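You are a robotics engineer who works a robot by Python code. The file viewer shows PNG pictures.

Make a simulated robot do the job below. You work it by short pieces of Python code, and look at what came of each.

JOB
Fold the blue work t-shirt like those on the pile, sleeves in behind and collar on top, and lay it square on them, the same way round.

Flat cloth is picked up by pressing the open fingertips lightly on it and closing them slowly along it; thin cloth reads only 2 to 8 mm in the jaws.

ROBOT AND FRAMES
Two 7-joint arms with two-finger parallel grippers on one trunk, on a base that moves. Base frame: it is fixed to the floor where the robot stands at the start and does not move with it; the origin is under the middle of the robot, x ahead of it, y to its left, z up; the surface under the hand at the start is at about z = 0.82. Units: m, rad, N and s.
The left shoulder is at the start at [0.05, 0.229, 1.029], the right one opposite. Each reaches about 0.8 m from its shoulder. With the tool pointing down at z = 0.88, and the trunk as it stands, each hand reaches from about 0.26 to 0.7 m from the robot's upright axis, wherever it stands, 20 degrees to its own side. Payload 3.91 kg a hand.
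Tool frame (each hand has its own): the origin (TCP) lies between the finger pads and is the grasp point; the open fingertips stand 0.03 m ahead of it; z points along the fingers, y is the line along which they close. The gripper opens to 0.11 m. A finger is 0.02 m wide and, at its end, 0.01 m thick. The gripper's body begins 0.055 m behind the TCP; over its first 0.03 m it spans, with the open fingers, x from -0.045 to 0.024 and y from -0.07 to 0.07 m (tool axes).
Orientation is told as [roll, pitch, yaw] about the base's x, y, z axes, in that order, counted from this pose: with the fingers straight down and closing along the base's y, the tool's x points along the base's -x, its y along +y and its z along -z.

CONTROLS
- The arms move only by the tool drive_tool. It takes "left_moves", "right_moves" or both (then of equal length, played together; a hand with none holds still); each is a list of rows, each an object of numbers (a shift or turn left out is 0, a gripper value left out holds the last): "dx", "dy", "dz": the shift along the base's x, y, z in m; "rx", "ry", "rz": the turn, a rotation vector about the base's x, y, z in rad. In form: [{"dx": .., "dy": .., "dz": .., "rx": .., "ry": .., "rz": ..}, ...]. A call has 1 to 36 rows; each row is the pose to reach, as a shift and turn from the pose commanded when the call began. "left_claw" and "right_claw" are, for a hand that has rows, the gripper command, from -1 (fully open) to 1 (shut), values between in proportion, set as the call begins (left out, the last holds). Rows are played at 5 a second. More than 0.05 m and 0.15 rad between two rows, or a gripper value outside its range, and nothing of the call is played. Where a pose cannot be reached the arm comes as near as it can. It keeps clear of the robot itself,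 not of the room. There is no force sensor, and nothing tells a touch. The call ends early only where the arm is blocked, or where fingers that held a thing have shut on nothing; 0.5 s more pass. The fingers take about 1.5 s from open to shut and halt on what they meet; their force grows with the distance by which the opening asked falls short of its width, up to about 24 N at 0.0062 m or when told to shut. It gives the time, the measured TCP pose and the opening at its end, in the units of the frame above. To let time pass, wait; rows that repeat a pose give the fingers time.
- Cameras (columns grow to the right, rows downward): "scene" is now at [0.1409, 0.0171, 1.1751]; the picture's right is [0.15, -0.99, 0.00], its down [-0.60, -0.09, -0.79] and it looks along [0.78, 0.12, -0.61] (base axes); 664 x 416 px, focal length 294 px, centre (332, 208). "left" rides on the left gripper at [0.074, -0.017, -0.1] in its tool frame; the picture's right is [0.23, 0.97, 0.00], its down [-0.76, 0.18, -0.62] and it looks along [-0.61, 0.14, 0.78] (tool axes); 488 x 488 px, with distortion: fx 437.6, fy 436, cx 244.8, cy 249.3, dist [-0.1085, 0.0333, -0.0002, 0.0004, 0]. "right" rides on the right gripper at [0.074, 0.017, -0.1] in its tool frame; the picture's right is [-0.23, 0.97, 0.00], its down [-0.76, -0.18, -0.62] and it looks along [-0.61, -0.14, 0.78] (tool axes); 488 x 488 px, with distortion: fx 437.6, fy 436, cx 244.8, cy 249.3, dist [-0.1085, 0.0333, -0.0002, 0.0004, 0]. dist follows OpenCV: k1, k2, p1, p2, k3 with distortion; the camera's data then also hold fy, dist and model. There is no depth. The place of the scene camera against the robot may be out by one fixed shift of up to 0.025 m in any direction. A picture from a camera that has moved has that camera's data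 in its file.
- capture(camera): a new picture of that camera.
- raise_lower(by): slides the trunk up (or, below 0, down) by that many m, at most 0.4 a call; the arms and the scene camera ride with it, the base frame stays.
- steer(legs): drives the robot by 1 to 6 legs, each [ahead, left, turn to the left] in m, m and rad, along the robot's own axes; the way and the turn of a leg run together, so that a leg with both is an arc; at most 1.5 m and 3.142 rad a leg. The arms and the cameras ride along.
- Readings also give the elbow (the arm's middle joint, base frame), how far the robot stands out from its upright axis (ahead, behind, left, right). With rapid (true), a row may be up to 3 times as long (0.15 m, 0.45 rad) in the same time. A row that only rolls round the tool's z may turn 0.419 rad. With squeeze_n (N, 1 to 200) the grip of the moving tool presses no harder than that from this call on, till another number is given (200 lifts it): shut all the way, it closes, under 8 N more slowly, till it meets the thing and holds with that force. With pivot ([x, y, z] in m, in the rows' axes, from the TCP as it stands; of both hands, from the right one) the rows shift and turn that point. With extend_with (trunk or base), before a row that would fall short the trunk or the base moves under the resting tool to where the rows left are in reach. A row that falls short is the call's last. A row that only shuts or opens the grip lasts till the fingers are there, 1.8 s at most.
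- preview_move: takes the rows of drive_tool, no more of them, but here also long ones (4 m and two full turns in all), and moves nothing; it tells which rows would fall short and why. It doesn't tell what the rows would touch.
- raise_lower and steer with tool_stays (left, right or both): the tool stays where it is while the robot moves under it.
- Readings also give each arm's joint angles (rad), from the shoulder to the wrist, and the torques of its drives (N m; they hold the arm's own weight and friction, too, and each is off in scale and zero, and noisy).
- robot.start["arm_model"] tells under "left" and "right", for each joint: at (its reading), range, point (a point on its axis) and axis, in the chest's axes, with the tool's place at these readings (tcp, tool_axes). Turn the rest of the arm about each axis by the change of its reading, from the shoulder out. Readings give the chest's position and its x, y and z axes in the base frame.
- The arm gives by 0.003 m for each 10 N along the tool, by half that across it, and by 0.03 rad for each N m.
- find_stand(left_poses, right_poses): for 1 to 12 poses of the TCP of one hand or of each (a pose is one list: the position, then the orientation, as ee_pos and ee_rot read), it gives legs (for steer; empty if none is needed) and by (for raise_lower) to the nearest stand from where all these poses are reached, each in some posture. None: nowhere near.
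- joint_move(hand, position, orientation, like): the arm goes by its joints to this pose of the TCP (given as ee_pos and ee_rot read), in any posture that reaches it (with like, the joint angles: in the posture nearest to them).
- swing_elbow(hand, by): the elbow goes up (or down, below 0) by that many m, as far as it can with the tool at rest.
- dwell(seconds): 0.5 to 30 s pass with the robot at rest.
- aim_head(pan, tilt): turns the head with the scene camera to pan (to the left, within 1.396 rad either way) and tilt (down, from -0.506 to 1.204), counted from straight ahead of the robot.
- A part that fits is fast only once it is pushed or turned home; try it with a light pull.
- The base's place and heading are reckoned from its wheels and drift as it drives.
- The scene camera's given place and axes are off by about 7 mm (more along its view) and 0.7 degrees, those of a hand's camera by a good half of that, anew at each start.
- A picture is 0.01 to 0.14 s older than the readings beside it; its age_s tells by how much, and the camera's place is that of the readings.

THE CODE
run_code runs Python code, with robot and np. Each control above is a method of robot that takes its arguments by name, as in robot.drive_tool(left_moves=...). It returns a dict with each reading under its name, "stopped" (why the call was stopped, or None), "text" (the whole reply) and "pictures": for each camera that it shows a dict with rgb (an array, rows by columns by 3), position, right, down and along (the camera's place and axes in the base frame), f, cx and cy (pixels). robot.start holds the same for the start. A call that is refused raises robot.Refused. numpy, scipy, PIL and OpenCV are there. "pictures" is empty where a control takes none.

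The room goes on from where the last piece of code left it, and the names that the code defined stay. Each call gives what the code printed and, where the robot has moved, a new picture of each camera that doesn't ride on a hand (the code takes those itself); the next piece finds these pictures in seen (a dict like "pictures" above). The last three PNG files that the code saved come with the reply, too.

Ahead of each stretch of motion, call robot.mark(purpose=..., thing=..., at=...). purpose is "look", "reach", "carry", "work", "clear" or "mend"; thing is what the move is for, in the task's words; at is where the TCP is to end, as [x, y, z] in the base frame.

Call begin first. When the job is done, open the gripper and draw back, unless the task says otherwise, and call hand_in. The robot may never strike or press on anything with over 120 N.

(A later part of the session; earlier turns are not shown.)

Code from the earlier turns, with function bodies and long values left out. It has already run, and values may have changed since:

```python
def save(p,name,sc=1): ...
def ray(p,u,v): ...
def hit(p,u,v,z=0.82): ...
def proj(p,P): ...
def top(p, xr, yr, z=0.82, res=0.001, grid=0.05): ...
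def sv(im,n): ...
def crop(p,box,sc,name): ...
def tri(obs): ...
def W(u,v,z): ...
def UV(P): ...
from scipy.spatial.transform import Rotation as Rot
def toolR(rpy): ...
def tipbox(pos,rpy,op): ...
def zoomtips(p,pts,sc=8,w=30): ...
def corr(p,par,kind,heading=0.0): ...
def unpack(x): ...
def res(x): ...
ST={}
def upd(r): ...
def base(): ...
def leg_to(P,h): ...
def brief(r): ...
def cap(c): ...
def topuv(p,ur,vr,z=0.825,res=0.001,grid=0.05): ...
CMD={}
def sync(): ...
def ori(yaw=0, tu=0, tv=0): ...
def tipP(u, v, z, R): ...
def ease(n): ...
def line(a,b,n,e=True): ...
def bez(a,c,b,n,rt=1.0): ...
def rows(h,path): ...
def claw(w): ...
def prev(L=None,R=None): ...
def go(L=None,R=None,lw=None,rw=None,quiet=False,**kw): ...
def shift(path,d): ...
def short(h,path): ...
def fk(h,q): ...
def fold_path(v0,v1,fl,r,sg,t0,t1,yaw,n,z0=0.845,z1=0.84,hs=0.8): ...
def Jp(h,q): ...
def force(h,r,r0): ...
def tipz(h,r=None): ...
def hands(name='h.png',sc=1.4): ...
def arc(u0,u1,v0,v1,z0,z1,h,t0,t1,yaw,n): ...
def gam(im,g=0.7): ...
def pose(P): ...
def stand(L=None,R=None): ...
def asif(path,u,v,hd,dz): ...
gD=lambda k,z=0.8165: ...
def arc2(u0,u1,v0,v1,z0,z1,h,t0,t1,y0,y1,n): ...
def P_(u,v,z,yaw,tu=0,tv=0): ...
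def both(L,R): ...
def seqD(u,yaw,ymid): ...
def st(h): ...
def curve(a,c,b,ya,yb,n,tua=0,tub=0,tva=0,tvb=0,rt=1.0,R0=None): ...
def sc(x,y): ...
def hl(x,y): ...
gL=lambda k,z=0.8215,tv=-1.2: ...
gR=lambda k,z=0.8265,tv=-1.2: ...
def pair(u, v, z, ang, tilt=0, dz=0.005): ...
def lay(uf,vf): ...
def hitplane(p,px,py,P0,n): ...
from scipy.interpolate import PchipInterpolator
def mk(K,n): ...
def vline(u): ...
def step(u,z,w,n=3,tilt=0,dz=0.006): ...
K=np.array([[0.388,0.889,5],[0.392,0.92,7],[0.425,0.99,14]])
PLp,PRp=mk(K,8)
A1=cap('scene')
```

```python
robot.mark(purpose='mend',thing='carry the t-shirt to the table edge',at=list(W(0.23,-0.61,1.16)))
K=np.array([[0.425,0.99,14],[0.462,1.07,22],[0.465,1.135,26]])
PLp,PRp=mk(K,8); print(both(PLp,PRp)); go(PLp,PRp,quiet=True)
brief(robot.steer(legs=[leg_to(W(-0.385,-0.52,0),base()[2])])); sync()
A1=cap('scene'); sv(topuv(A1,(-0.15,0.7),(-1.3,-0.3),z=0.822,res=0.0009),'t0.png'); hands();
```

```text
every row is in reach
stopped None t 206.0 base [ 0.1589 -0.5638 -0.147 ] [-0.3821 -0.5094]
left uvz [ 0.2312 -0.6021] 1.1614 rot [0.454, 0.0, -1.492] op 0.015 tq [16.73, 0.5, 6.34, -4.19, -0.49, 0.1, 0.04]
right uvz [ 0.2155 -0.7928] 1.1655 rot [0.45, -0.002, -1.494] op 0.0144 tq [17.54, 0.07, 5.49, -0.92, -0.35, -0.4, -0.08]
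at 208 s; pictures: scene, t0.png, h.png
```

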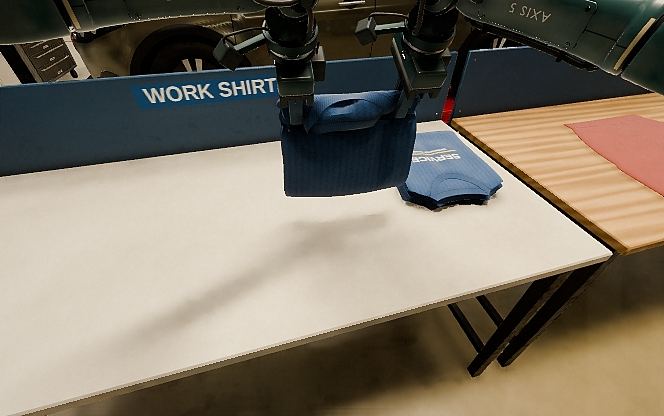

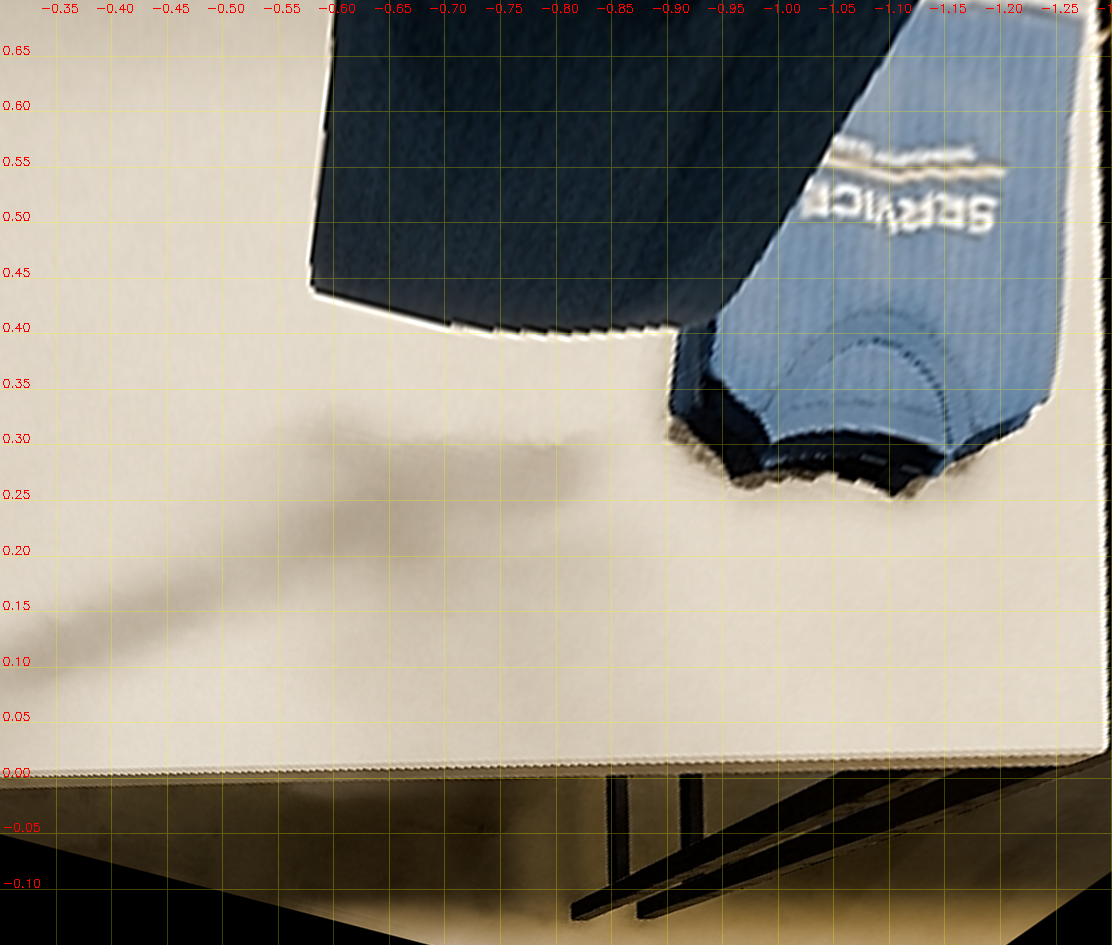

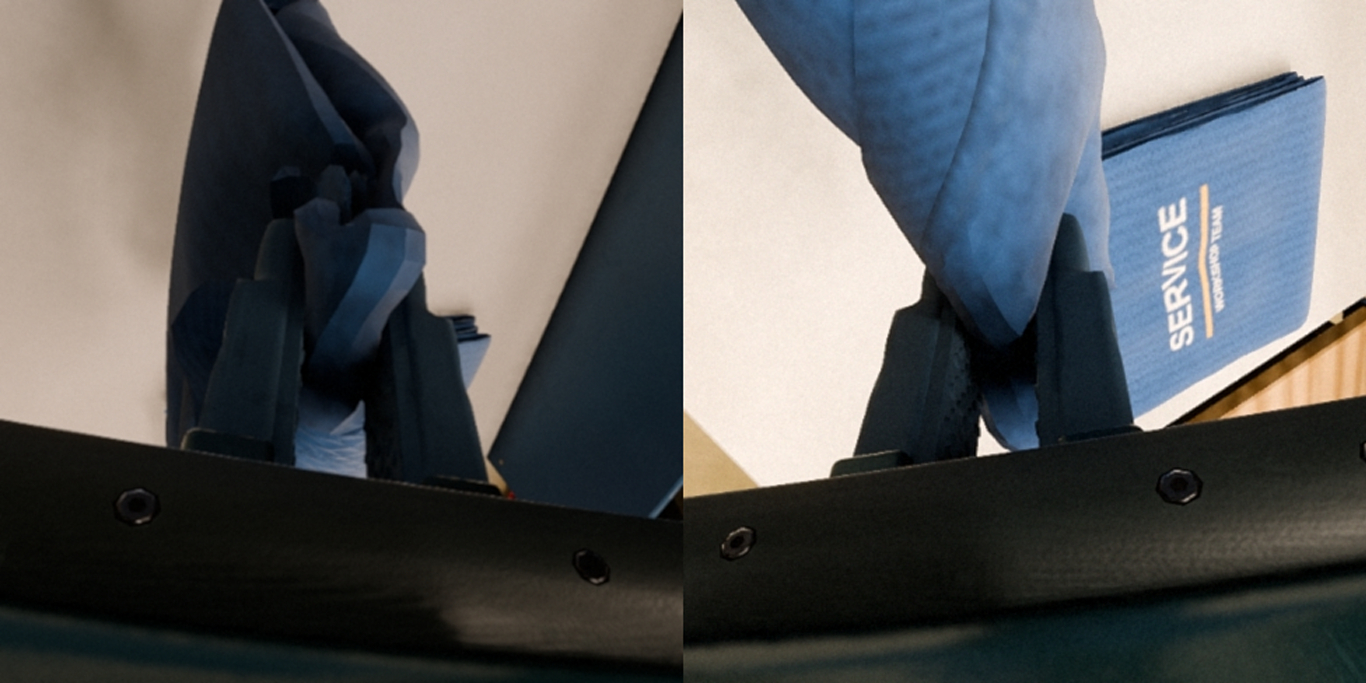

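```python
ANG=91.0; vline=lambda u:-0.70
m0=(st('left')+st('right'))/2; d0=st('left')-st('right'); ang0=np.degrees(np.arctan2(d0[1],d0[0])); print(m0,ang0)
K=np.array([[m0[0],1.135,26,ang0],[0.215,1.08,24,ANG],[0.205,1.03,22,ANG],[0.15,0.975,17,ANG],[0.085,0.915,10,ANG],[0.03,0.868,4,ANG],[0.002,0.842,0,ANG]])
sK=np.r_[0,np.cumsum(np.hypot(*np.diff(K[:,:2],axis=0).T))]; f=PchipInterpolator(sK/sK[-1],K)
S=[pair(u,-0.70,z,an,tl_) for u,z,tl_,an in f(ease(24))]
PLp=[x[0] for x in S]; PRp=[x[1] for x in S]
t=both(PLp,PRp); print(t)
if t.startswith('every'):
    robot.mark(purpose='mend',thing='lay the t-shirt with its collar end over the table edge',at=list(PLp[-1][0]))
    go(PLp,PRp)
    HL,HR=hands(); A1=cap('scene')
    sv(np.hstack([topuv(p,(-0.15,0.3),(-0.92,-0.48),z=0.822,res=0.0007) for p in (A1,HL)]),'t0.png')
```

```text
[ 0.2364 -0.6985  1.1365] 85.23810668528056
every row is in reach
stopped None t 213.8 base [ 0.1586 -0.5635 -0.147 ] [-0.3824 -0.5091]
left uvz [-0.0001 -0.6042] 0.8722 rot [0.0, -0.002, -1.394] op 0.0144 tq [11.33, -0.41, 4.32, 2.23, 0.12, 0.21, 0.12]
right uvz [ 0.0027 -0.7955] 0.8777 rot [0.003, 0.0, -1.391] op 0.0143 tq [13.46, 0.75, 5.36, 1.22, 0.06, 0.18, -0.12]
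  left meas-cmd [-0.0004  0.0002  0.0002]
  right meas-cmd [-0.001  -0.0002  0.0007]
at 216 s; pictures: scene, h.png, t0.png
```

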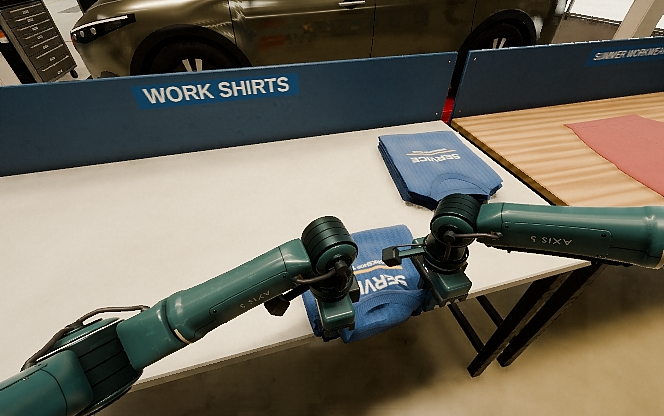

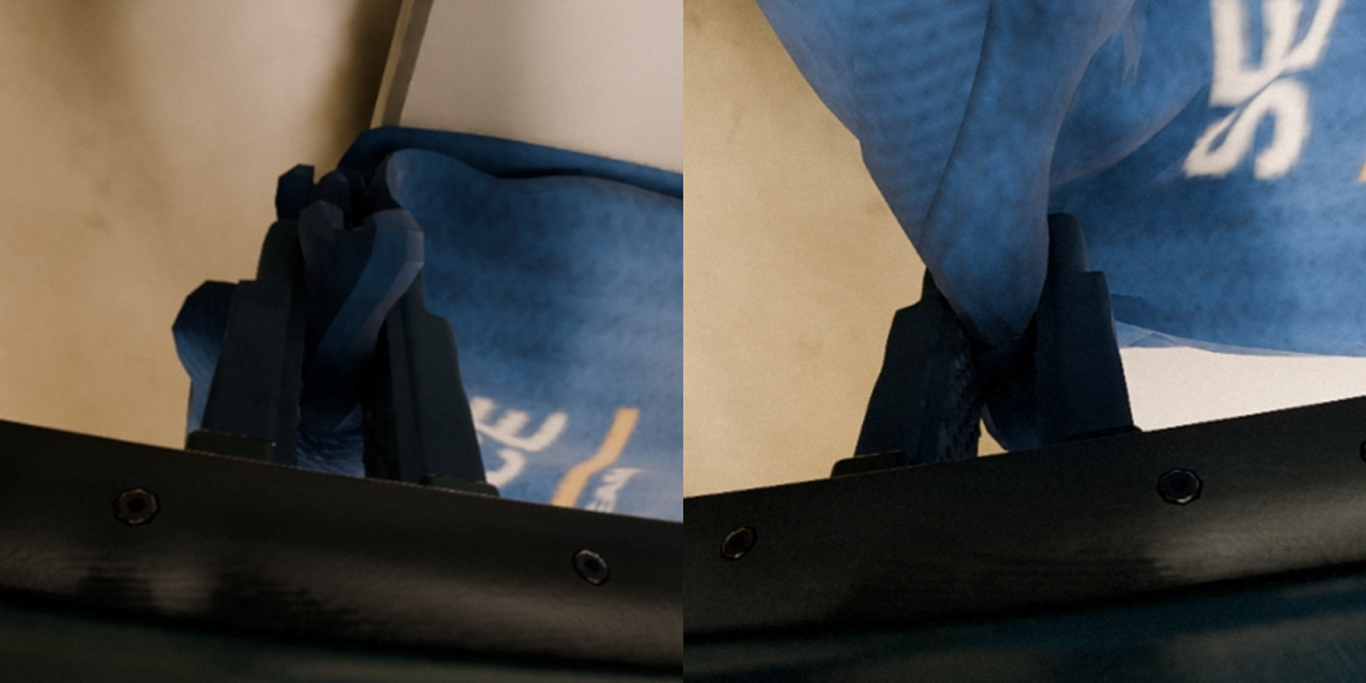

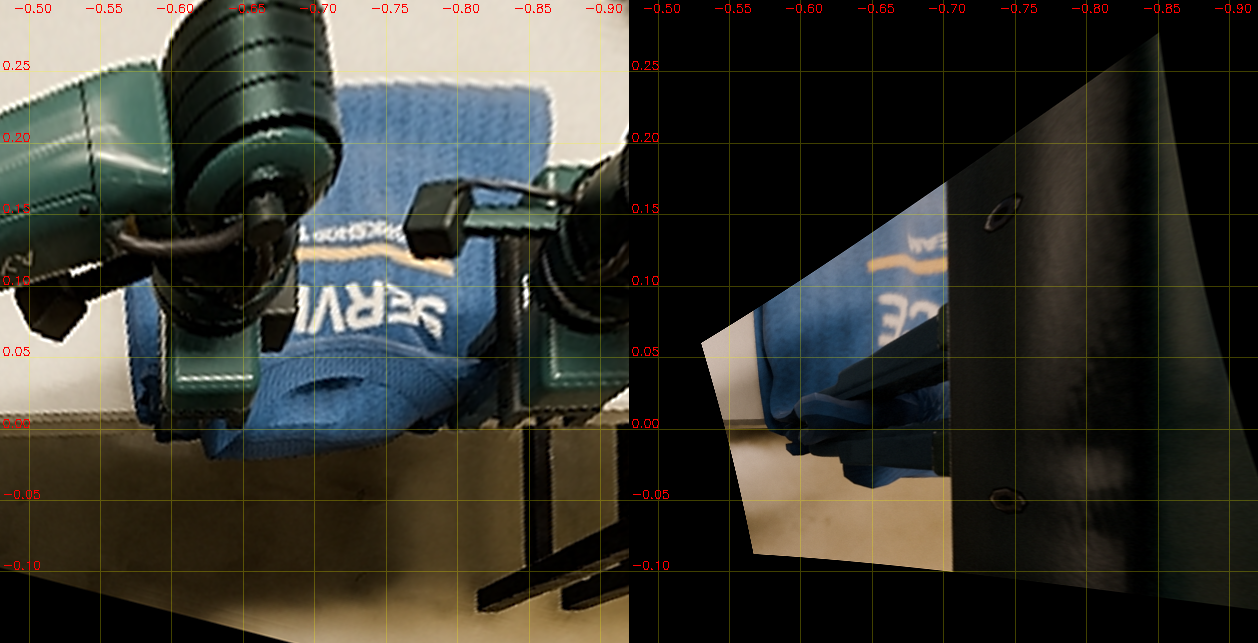

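```python
a=pair(-0.022,-0.70,0.836,ANG,0)
go(line(CMD['left'],a[0],5,False),line(CMD['right'],a[1],5,False),lw=0.10,rw=0.10)
HL,HR=hands(); A1=cap('scene'); crop(A1,(270,200,490,380),6,'c.png')
```

```text
stopped None t 218.8 base [ 0.1586 -0.5635 -0.147 ] [-0.3824 -0.5091]
left uvz [-0.0245 -0.6038] 0.8664 rot [0.002, -0.002, -1.396] op 0.0999 tq [9.88, -1.73, 3.73, 2.54, -0.07, 0.22, 0.17]
right uvz [-0.0209 -0.7951] 0.8721 rot [0.003, 0.0, -1.393] op 0.0999 tq [13.35, -0.32, 5.39, 1.6, -0.11, 0.14, -0.01]
  left meas-cmd [-0.0009  0.0006  0.0004]
  right meas-cmd [-0.0007  0.0003  0.0011]
at 221 s; pictures: scene, h.png, c.png
```

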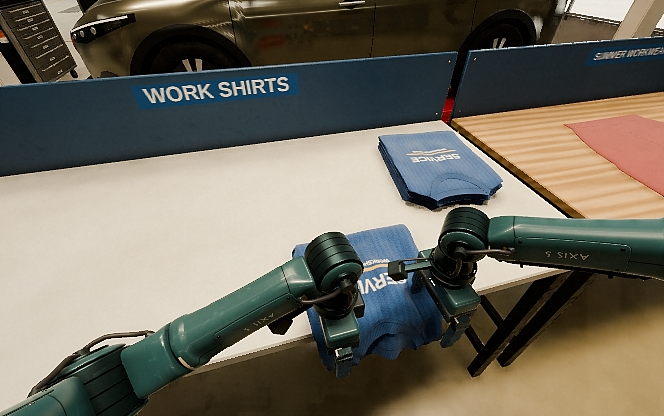

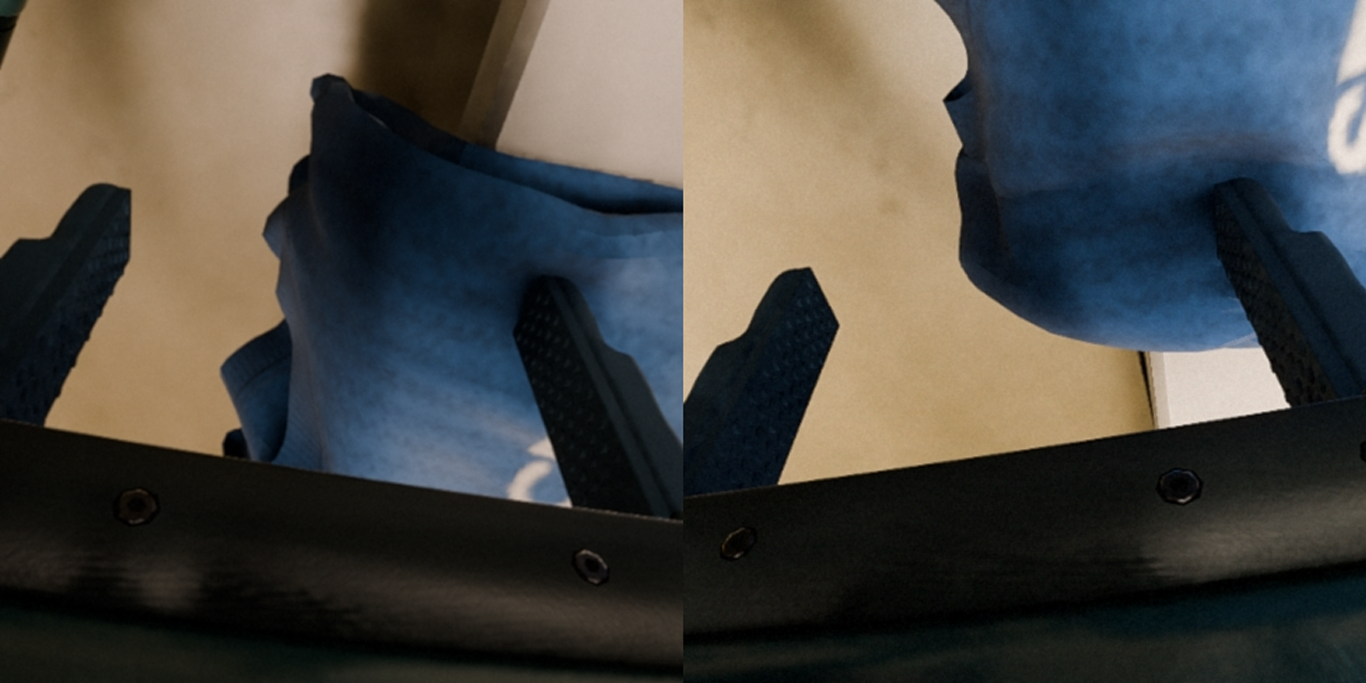

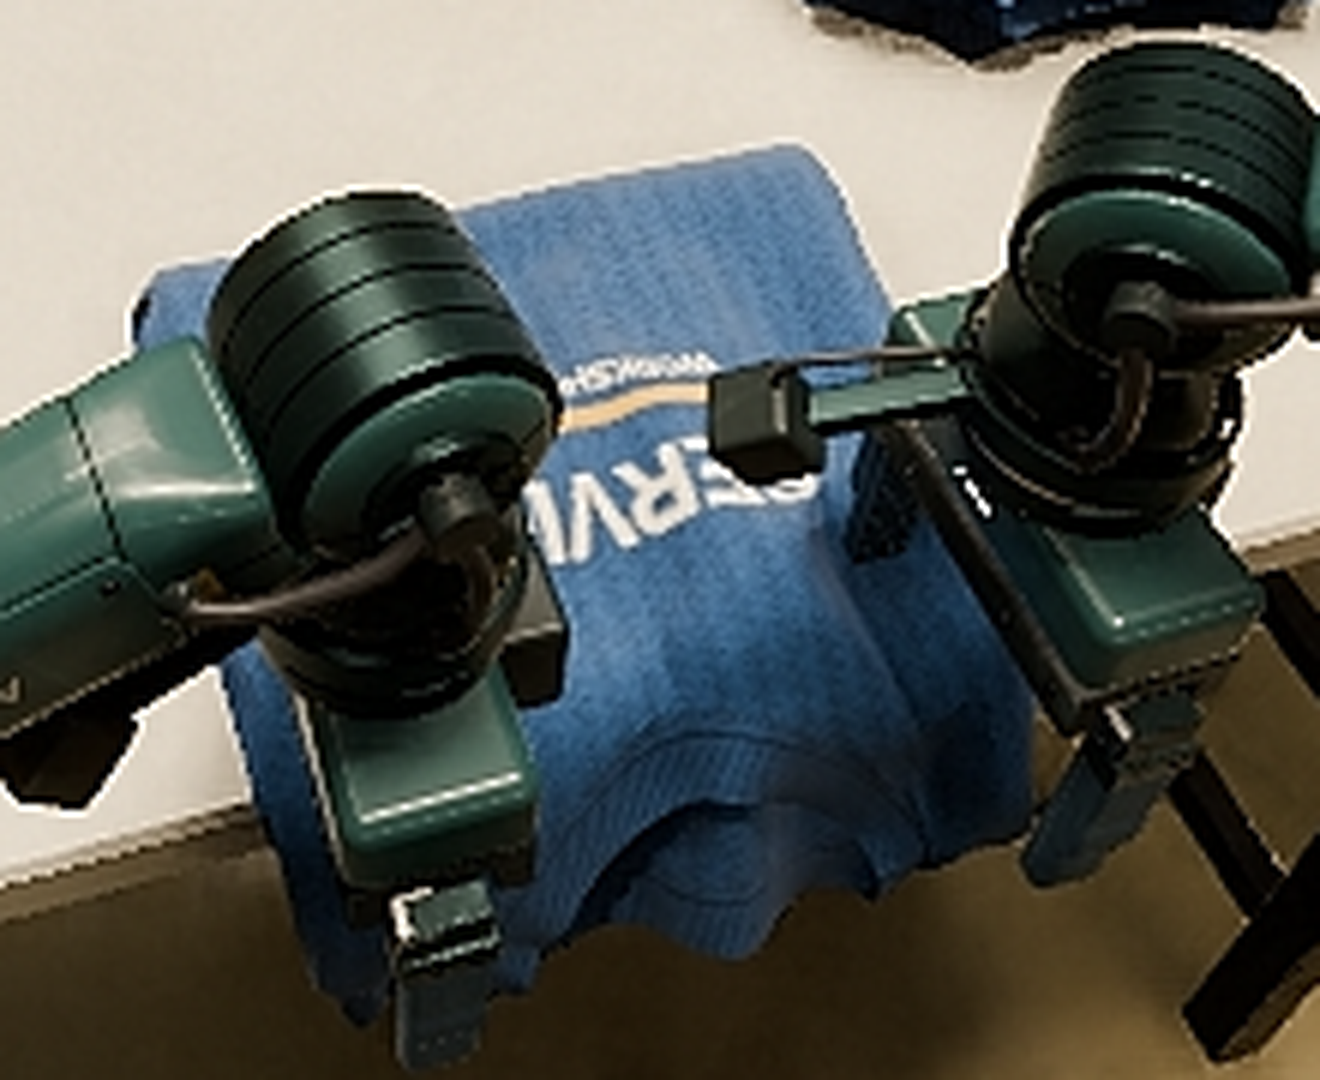

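```python
print(base(), st('left'), st('right'))
p=cap('scene'); save(p,'s.png',2)
```

```text
[ 0.1586 -0.5635 -0.147 ] [-0.0237 -0.6045  0.836 ] [-0.0203 -0.7955  0.841 ]
at 221 s; pictures: s.png
```

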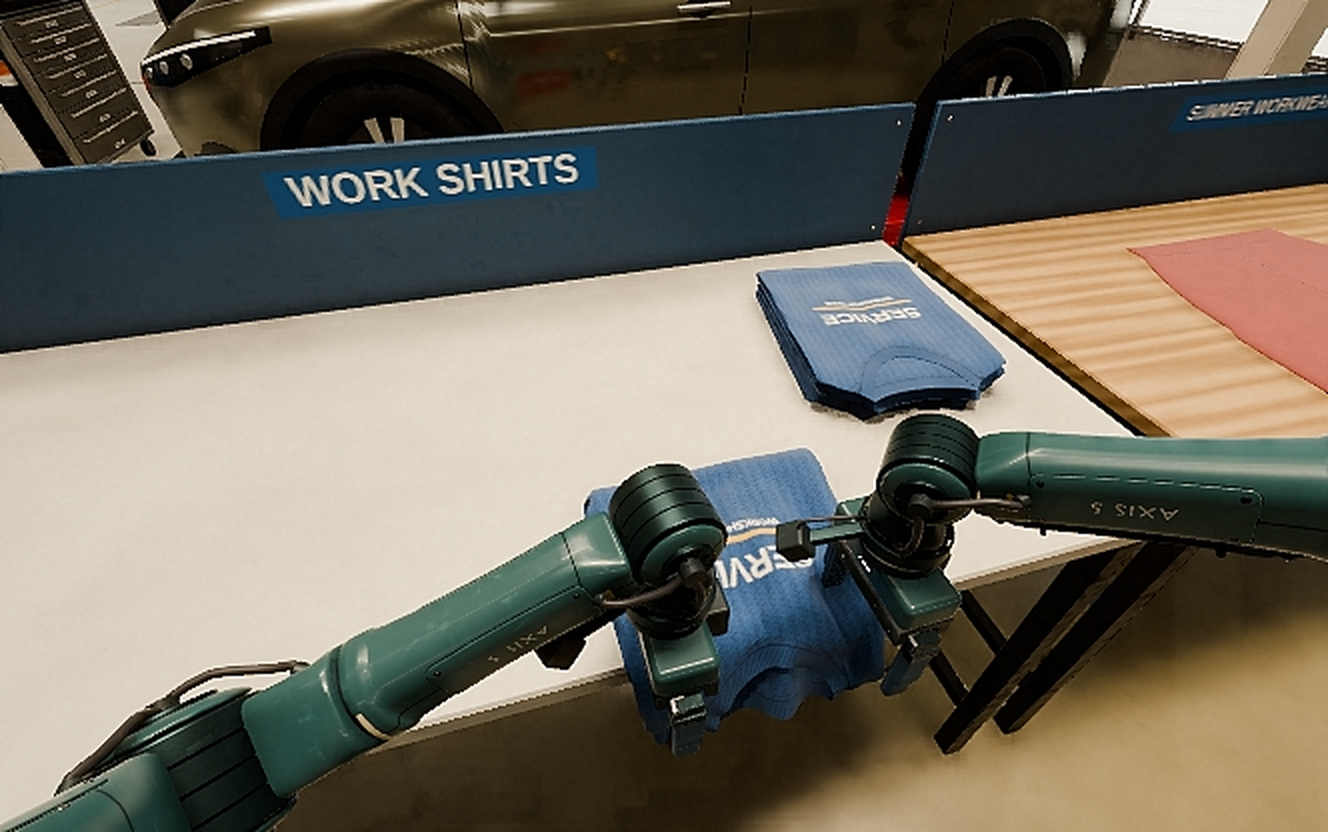

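```python
a,b=hands('h.png')
crop(p,(270,210,490,400),5,'c.png')
print(ST['text'][:1500])
```

```text
Traceback (most recent call last):
  File "code78", line 3, in <module>
    print(ST['text'][:1500])
          ~~^^^^^^^^
KeyError: 'text'
at 221 s; pictures: h.png, c.png
```

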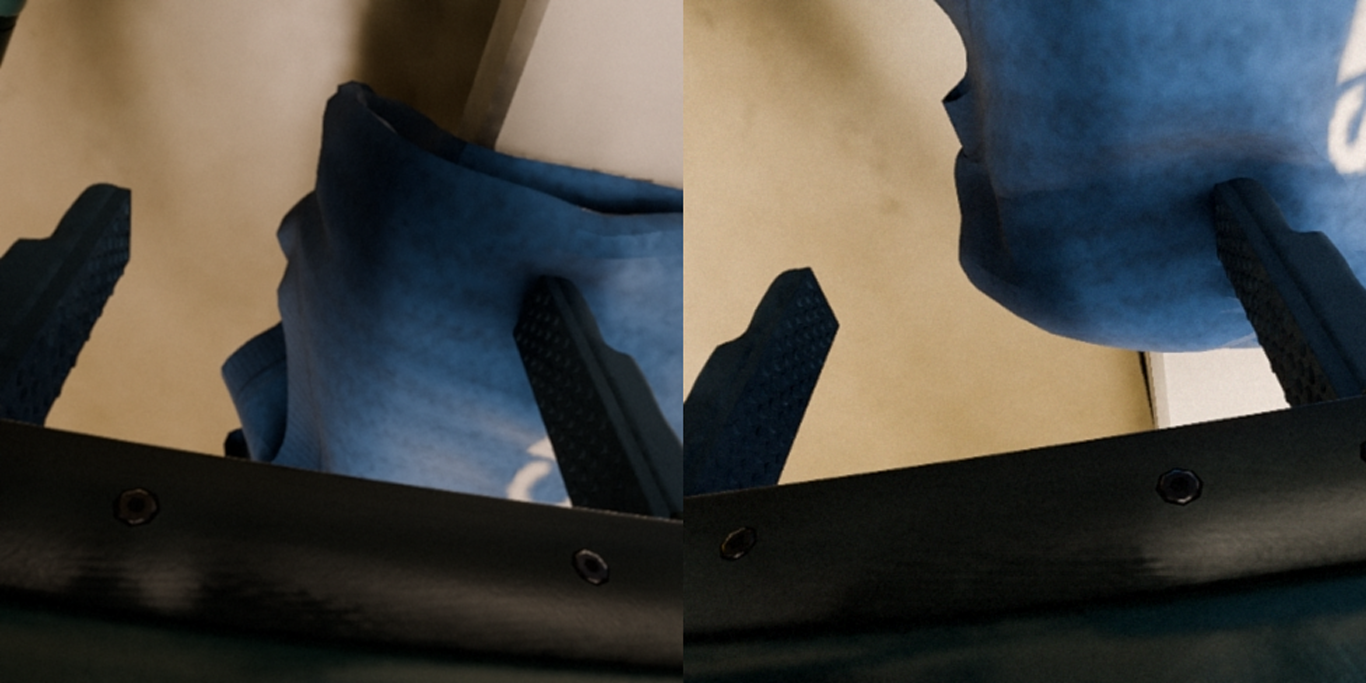

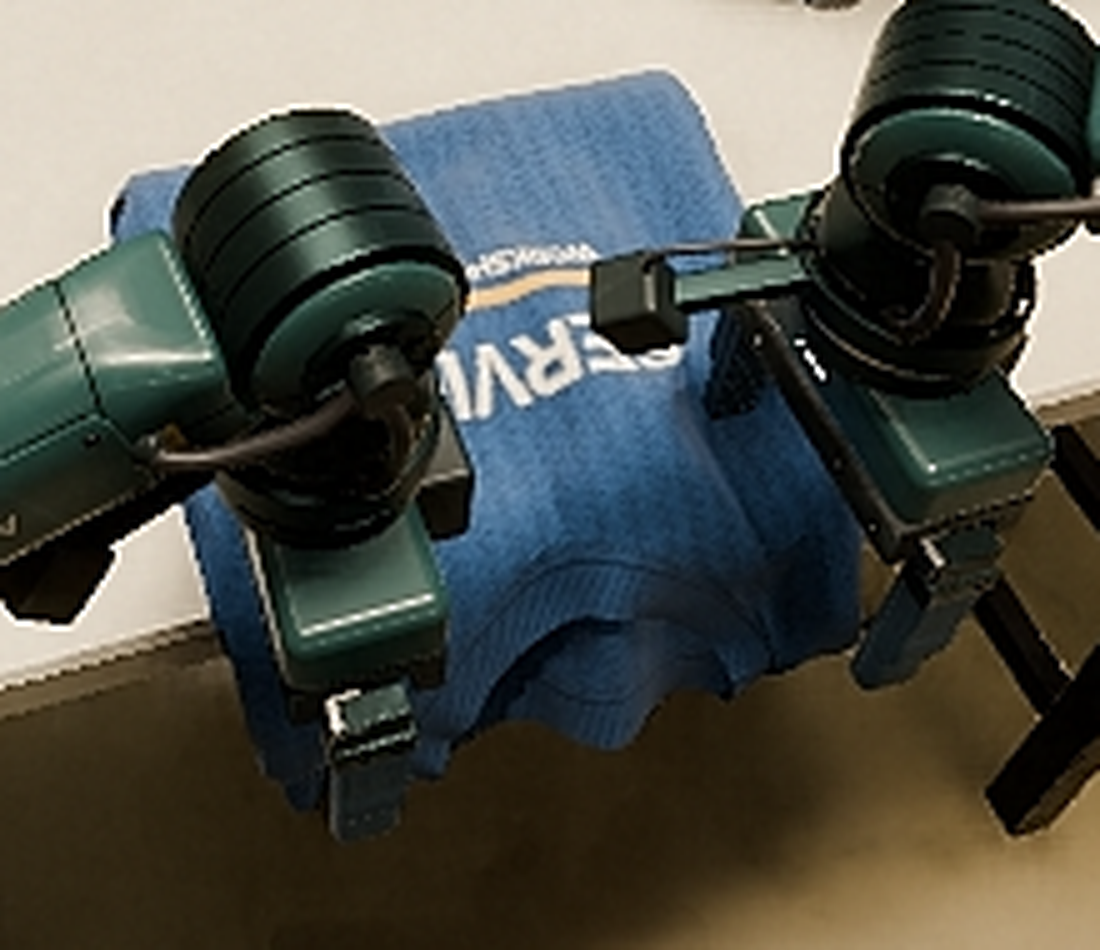

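```python
ANG=91
K=np.array([[-0.022,0.836,0],[-0.012,0.868,0],[0.05,0.885,0],[0.112,0.868,0],[0.122,0.838,0]])
L,R=mk(K,8)
L2=L+[L[-1]]*7; R2=[CMD['right']]*7+R
print(both(L2,R2))
robot.mark(purpose='reach',thing='fold end of the blue work t-shirt',at=[float(x) for x in L[-1][0]])
ref0=dict(ST)
r=go(L2,R2)
ref=dict(ST)
a,b=hands('h.png')
```

```text
every row is in reach
stopped None t 224.5 base [ 0.1586 -0.5635 -0.147 ] [-0.3824 -0.5091]
left uvz [ 0.1191 -0.6039] 0.869 rot [0.002, 0.0, -1.394] op 0.0999 tq [13.98, -0.4, 3.92, 2.56, 0.01, 0.18, 0.11]
right uvz [ 0.1228 -0.7949] 0.8735 rot [0.001, 0.002, -1.393] op 0.0999 tq [16.47, -0.08, 4.41, 0.74, -0.12, -0.05, -0.02]
  left meas-cmd [-0.0013  0.0004  0.001 ]
  right meas-cmd [-0.0009  0.0004  0.0005]
at 225 s; pictures: scene, h.png
```

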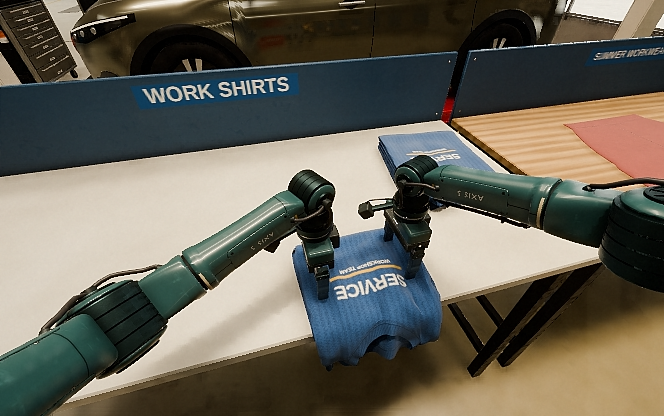

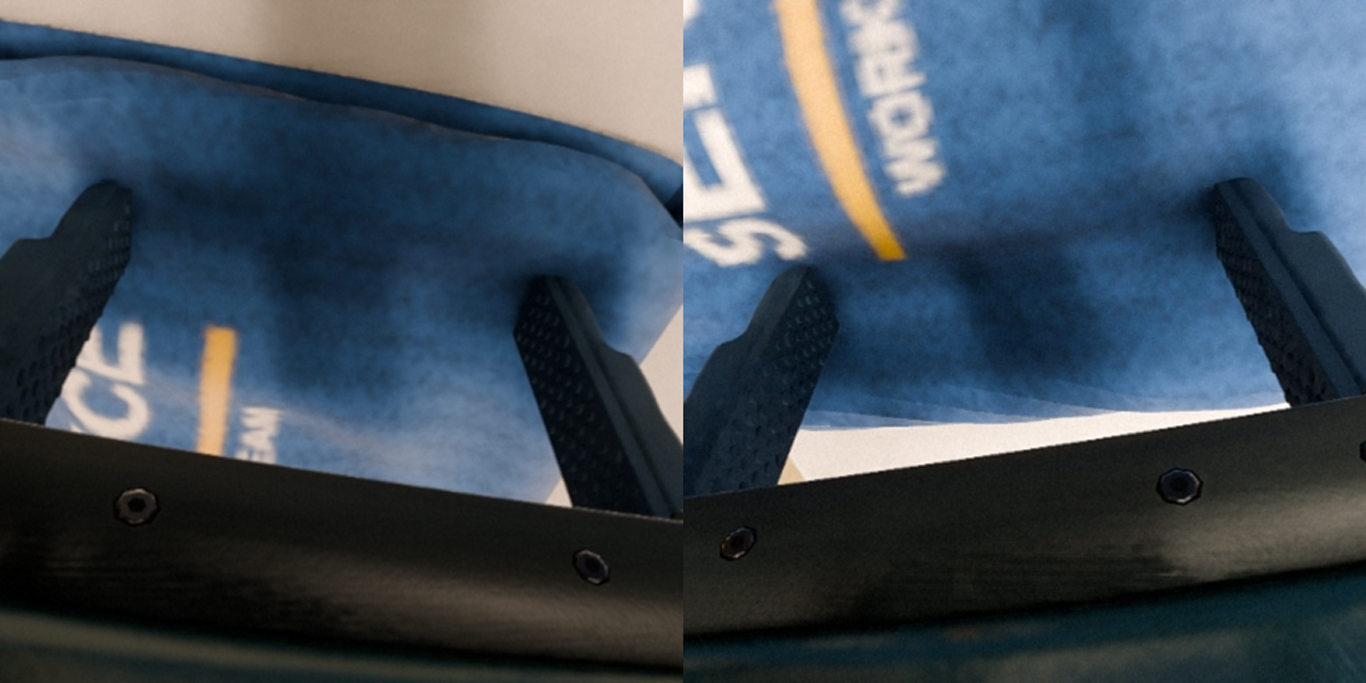

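```python
robot.mark(purpose='work',thing='blue work t-shirt, slide it onto the table',at=[float(x) for x in pair(0.175,-0.70,0.827,91)[0][0]])
step(0.122,0.8265,0.10,n=2,dz=0.005)
```

```text
0.122 [(array([-0.1,  0.8,  3.9]), 0.8285, 0.002, 0.0999), (array([-0.8, -1.2,  3. ]), 0.8336, 0.0021, 0.0998)]
at 226 s; pictures: scene
```

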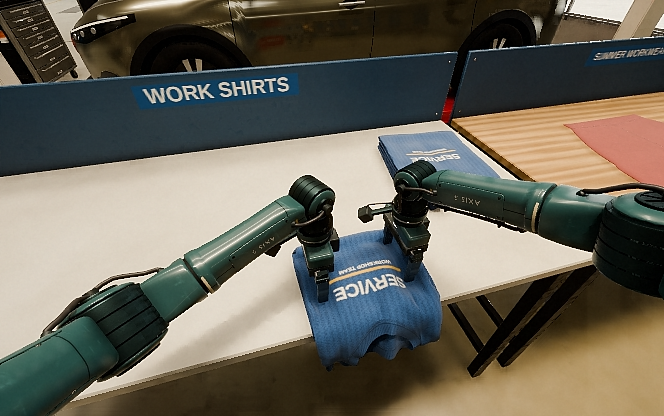

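```python
a=pair(0.172,-0.699,0.8255,91,0,0.0045)
r=go(line(CMD['left'],a[0],7),line(CMD['right'],a[1],7),quiet=True)
print([(force(h,r,ref).round(1),round(float(tipz(h)),4)) for h in('left','right')])
p=cap('scene'); crop(p,(270,200,490,390),5,'c.png')
sv(topuv(p,(-0.12,0.36),(-0.92,-0.48),z=0.835,res=0.0005),'t.png')
a,b=hands('h.png')
```

```text
[(array([-2.5, -1. ,  2.4]), 0.8278), (array([-1.1, -0.4,  2.9]), 0.8329)]
at 229 s; pictures: scene, c.png, t.png, h.png
```

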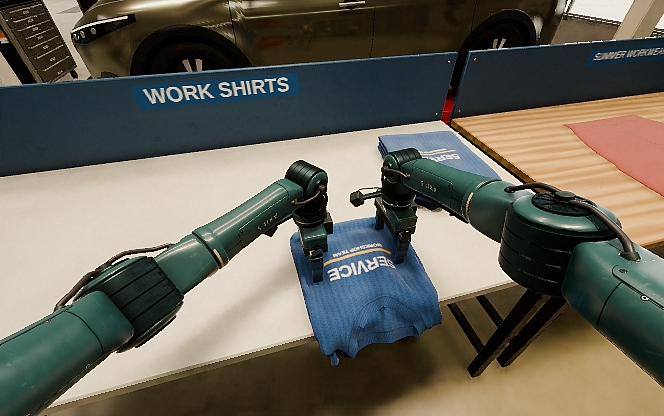

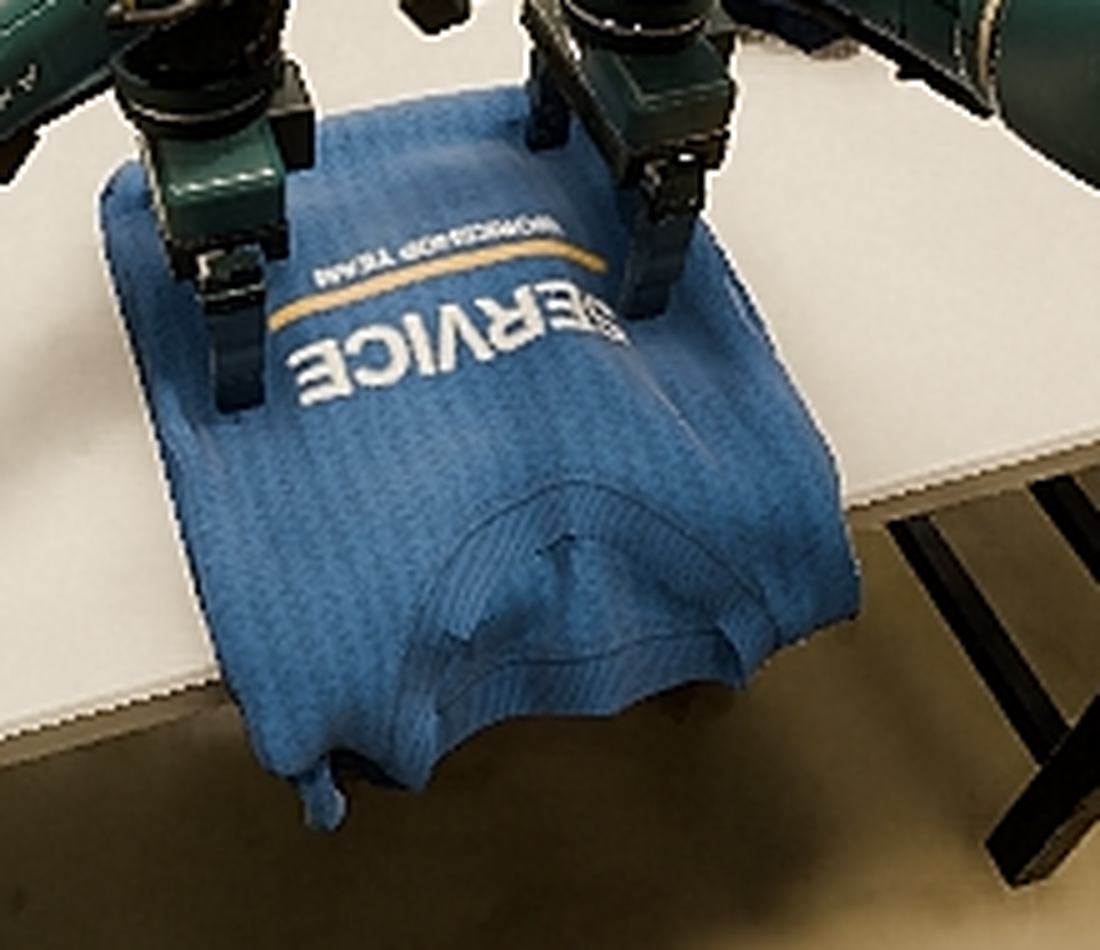

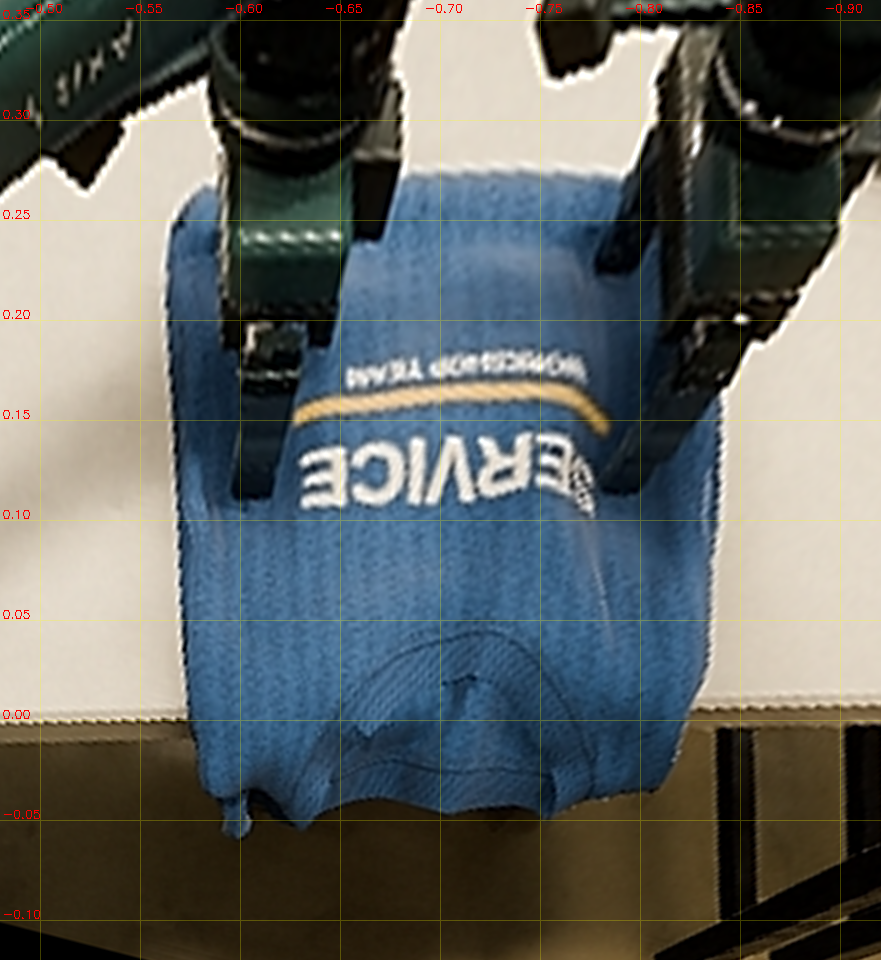

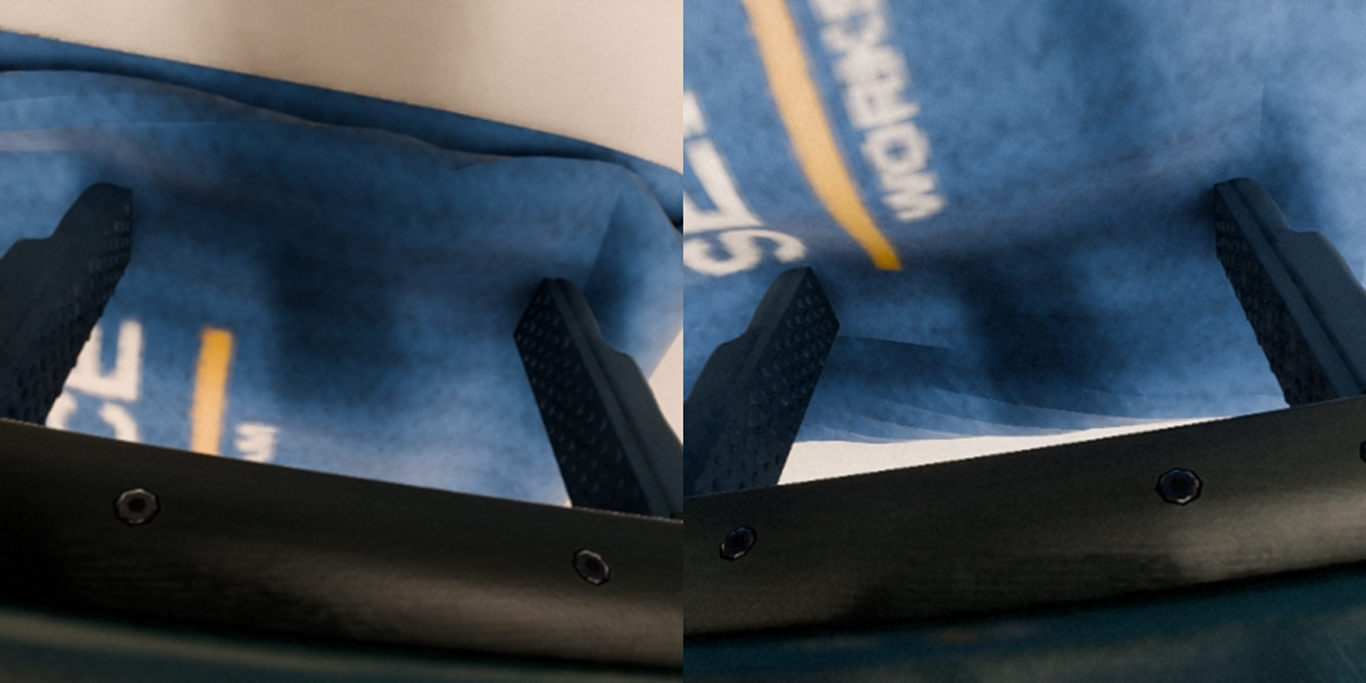

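```python
print(base(), UV(base()[:2]), {k:v for k,v in ST.items() if 'stands' in k or 'chest' in k or 'elbow' in k or 'trunk' in k or 'raise' in k})
print(ST['left_joint angles'],ST['right_joint angles'])
for bu,bv in [(-0.382,-0.509),(-0.48,-0.53),(-0.55,-0.55),(-0.62,-0.55)]:
  for T in (70,80,90):
    K=np.array([[0.10,0.92,15],[-0.02,0.92,T*0.7],[-0.08,0.87,T],[-0.07,0.83,T],[0.005,0.83,T]])
    L,R=mk(K,12)
    try: t=both(asif(L,bu,bv,-17.6,0),asif(R,bu,bv,-17.6,0))
    except Exception as e: t=str(e)
    print(bu,bv,T,t[:330].replace('\n',' '))
```

```text
[ 0.1586 -0.5635 -0.147 ] [-0.3824 -0.5091] {'left_elbow': [0.495, -0.3669, 1.0529], 'right_elbow': [0.4701, -0.8139, 1.14], 'trunk travel left (down, up)': [-0.448, 0.055], 'stands out': [0.68, 0.3, 0.32, 0.3], 'chest position': [0.1552, -0.5676, 1.2282], 'chest axes': [[0.9895, -0.1445, 0.0009], [0.1445, 0.9895, -0.0002], [-0.0009, 0.0003, 1.0]]}
[0.934, 0.113, -0.923, 0.979, -2.393, 1.597, 2.529] [1.286, -0.037, -1.667, 0.36, -1.588, 1.274, -1.484]
-0.382 -0.509 70 left hand would fall short: row 3, 4, 5, 6, 7, 8, 9, 10, 11, 12 (row 3: joint 5, 6, 7 at its end (1 is at the shoulder); short by 0.02 m and 0.087 rad; another posture of the arm reaches the last pose; with extend_with the robot looks for a place from which the rows are in reach) right hand would fall short: row 5, 6, 7, 8, 9, 1
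-0.382 -0.509 80 left hand would fall short: row 3, 4, 5, 6, 7, 8, 9, 10, 11, 12 (row 3: joint 5, 7 at its end (1 is at the shoulder); short by 0.028 m and 0.14 rad; another posture of the arm reaches the last pose; with extend_with the robot looks for a place from which the rows are in reach) right hand would fall short: row 5, 6, 7, 8, 9, 10, 
-0.382 -0.509 90 left hand would fall short: row 2, 3, 4, 5, 6, 7, 8, 9, 10, 11, 12 (row 2: joint 5, 7 at its end (1 is at the shoulder); short by 0.004 m and 0.017 rad; another posture of the arm reaches the last pose; with extend_with the robot looks for a place from which the rows are in reach) right hand would fall short: row 4, 5, 6, 7, 8, 
-0.48 -0.53 70 left hand would fall short: row 4, 5, 6, 7, 8, 9, 10, 11, 12 (row 4: joint 5, 7 at its end (1 is at the shoulder); short by 0.02 m and 0.087 rad; another posture of the arm reaches the last pose; with extend_with the robot looks for a place from which the rows are in reach) right hand would fall short: row 6, 7, 8, 9, 10, 11, 12
-0.48 -0.53 80 left hand would fall short: row 4, 5, 6, 7, 8, 9, 10, 11, 12 (row 4: joint 5, 7 at its end (1 is at the shoulder); short by 0.033 m and 0.175 rad; another posture of the arm reaches the last pose; with extend_with the robot looks for a place from which the rows are in reach) right hand would fall short: row 5, 6, 7, 8, 9, 10, 11
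-0.48 -0.53 90 left hand would fall short: row 3, 4, 5, 6, 7, 8, 9, 10, 11, 12 (row 3: joint 5, 7 at its end (1 is at the shoulder); short by 0.011 m and 0.07 rad; another posture of the arm reaches the last pose; with extend_with the robot looks for a place from which the rows are in reach) right hand would fall short: row 4, 5, 6, 7, 8, 9, 1
-0.55 -0.55 70 left hand would fall short: row 5, 6, 7, 8, 9, 10, 11, 12 (row 5: joint 5, 7 at its end (1 is at the shoulder); short by 0.032 m and 0.157 rad; another posture of the arm reaches the last pose; with extend_with the robot looks for a place from which the rows are in reach) right hand would fall short: row 6, 7, 8, 9, 10, 11, 12 (
-0.55 -0.55 80 left hand would fall short: row 4, 5, 6, 7, 8, 9, 10, 11, 12 (row 4: joint 5, 7 at its end (1 is at the shoulder); short by 0.016 m and 0.087 rad; another posture of the arm reaches the last pose; with extend_with the robot looks for a place from which the rows are in reach) right hand would fall short: row 5, 6, 7, 8, 9, 10, 11
-0.55 -0.55 90 left hand would fall short: row 4, 5, 6, 7, 8, 9, 10, 11, 12 (row 4: joint 5, 7 at its end (1 is at the shoulder); short by 0.028 m and 0.175 rad; another posture of the arm reaches the last pose; with extend_with the robot looks for a place from which the rows are in reach) right hand would fall short: row 5, 6, 7, 8, 9, 10, 11
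-0.62 -0.55 70 left hand would fall short: row 5, 6, 7, 8, 9, 10, 11, 12 (row 5: joint 5, 7 at its end (1 is at the shoulder); short by 0.017 m and 0.087 rad; another posture of the arm reaches the last pose; with extend_with the robot looks for a place from which the rows are in reach) right hand would fall short: row 1, 2, 6, 7, 8, 9, 10, 11
-0.62 -0.55 80 left hand would fall short: row 5, 6, 7, 8, 9, 10, 11, 12 (row 5: joint 5, 7 at its end (1 is at the shoulder); short by 0.033 m and 0.192 rad; another posture of the arm reaches the last pose; with extend_with the robot looks for a place from which the rows are in reach) right hand would fall short: row 1, 6, 7, 8, 9, 10, 11, 1
-0.62 -0.55 90 left hand would fall short: row 4, 5, 6, 7, 8, 9, 10, 11, 12 (row 4: joint 5, 7 at its end (1 is at the shoulder); short by 0.016 m and 0.105 rad; another posture of the arm reaches the last pose; with extend_with the robot looks for a place from which the rows are in reach) right hand would fall short: row 1, 2, 5, 6, 7, 8, 9,
at 229 s; pictures: scene
```

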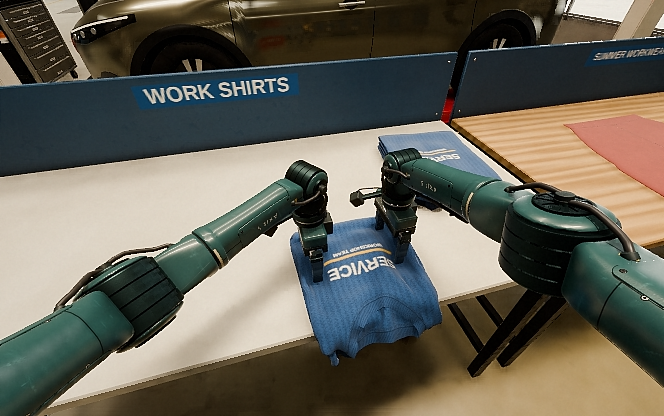

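```python
AM=robot.start['arm_model']
for h in('left','right'):
    o=fk(h,ST[h+'_joint angles']); print(o[0], ST[h+'_ee_pos'], o[1] if not hasattr(o[1],'as_matrix') else o[1].as_matrix())
    print(Rot.from_euler('xyz',ST[h+'_ee_rot']).as_matrix())
```

```text
[ 0.5564  0.0804 -0.3705] [0.7175, -0.5687, 0.8578] [[-0.3157  0.9489  0.003 ]
 [ 0.9489  0.3157 -0.0001]
 [-0.001   0.0029 -1.    ]]
[[ 0.1739  0.9848 -0.0043]
 [-0.9848  0.1739  0.0013]
 [ 0.002   0.004   1.    ]]
[ 0.6164 -0.0993 -0.3666] [0.7518, -0.7563, 0.8629] [[-0.32    0.9474 -0.0015]
 [ 0.9474  0.3201  0.0058]
 [ 0.006   0.0004 -1.    ]]
[[ 0.1769  0.9842 -0.0014]
 [-0.9842  0.1769 -0.0033]
 [-0.003   0.002   1.    ]]
at 229 s; pictures: none, as the robot has not moved
```

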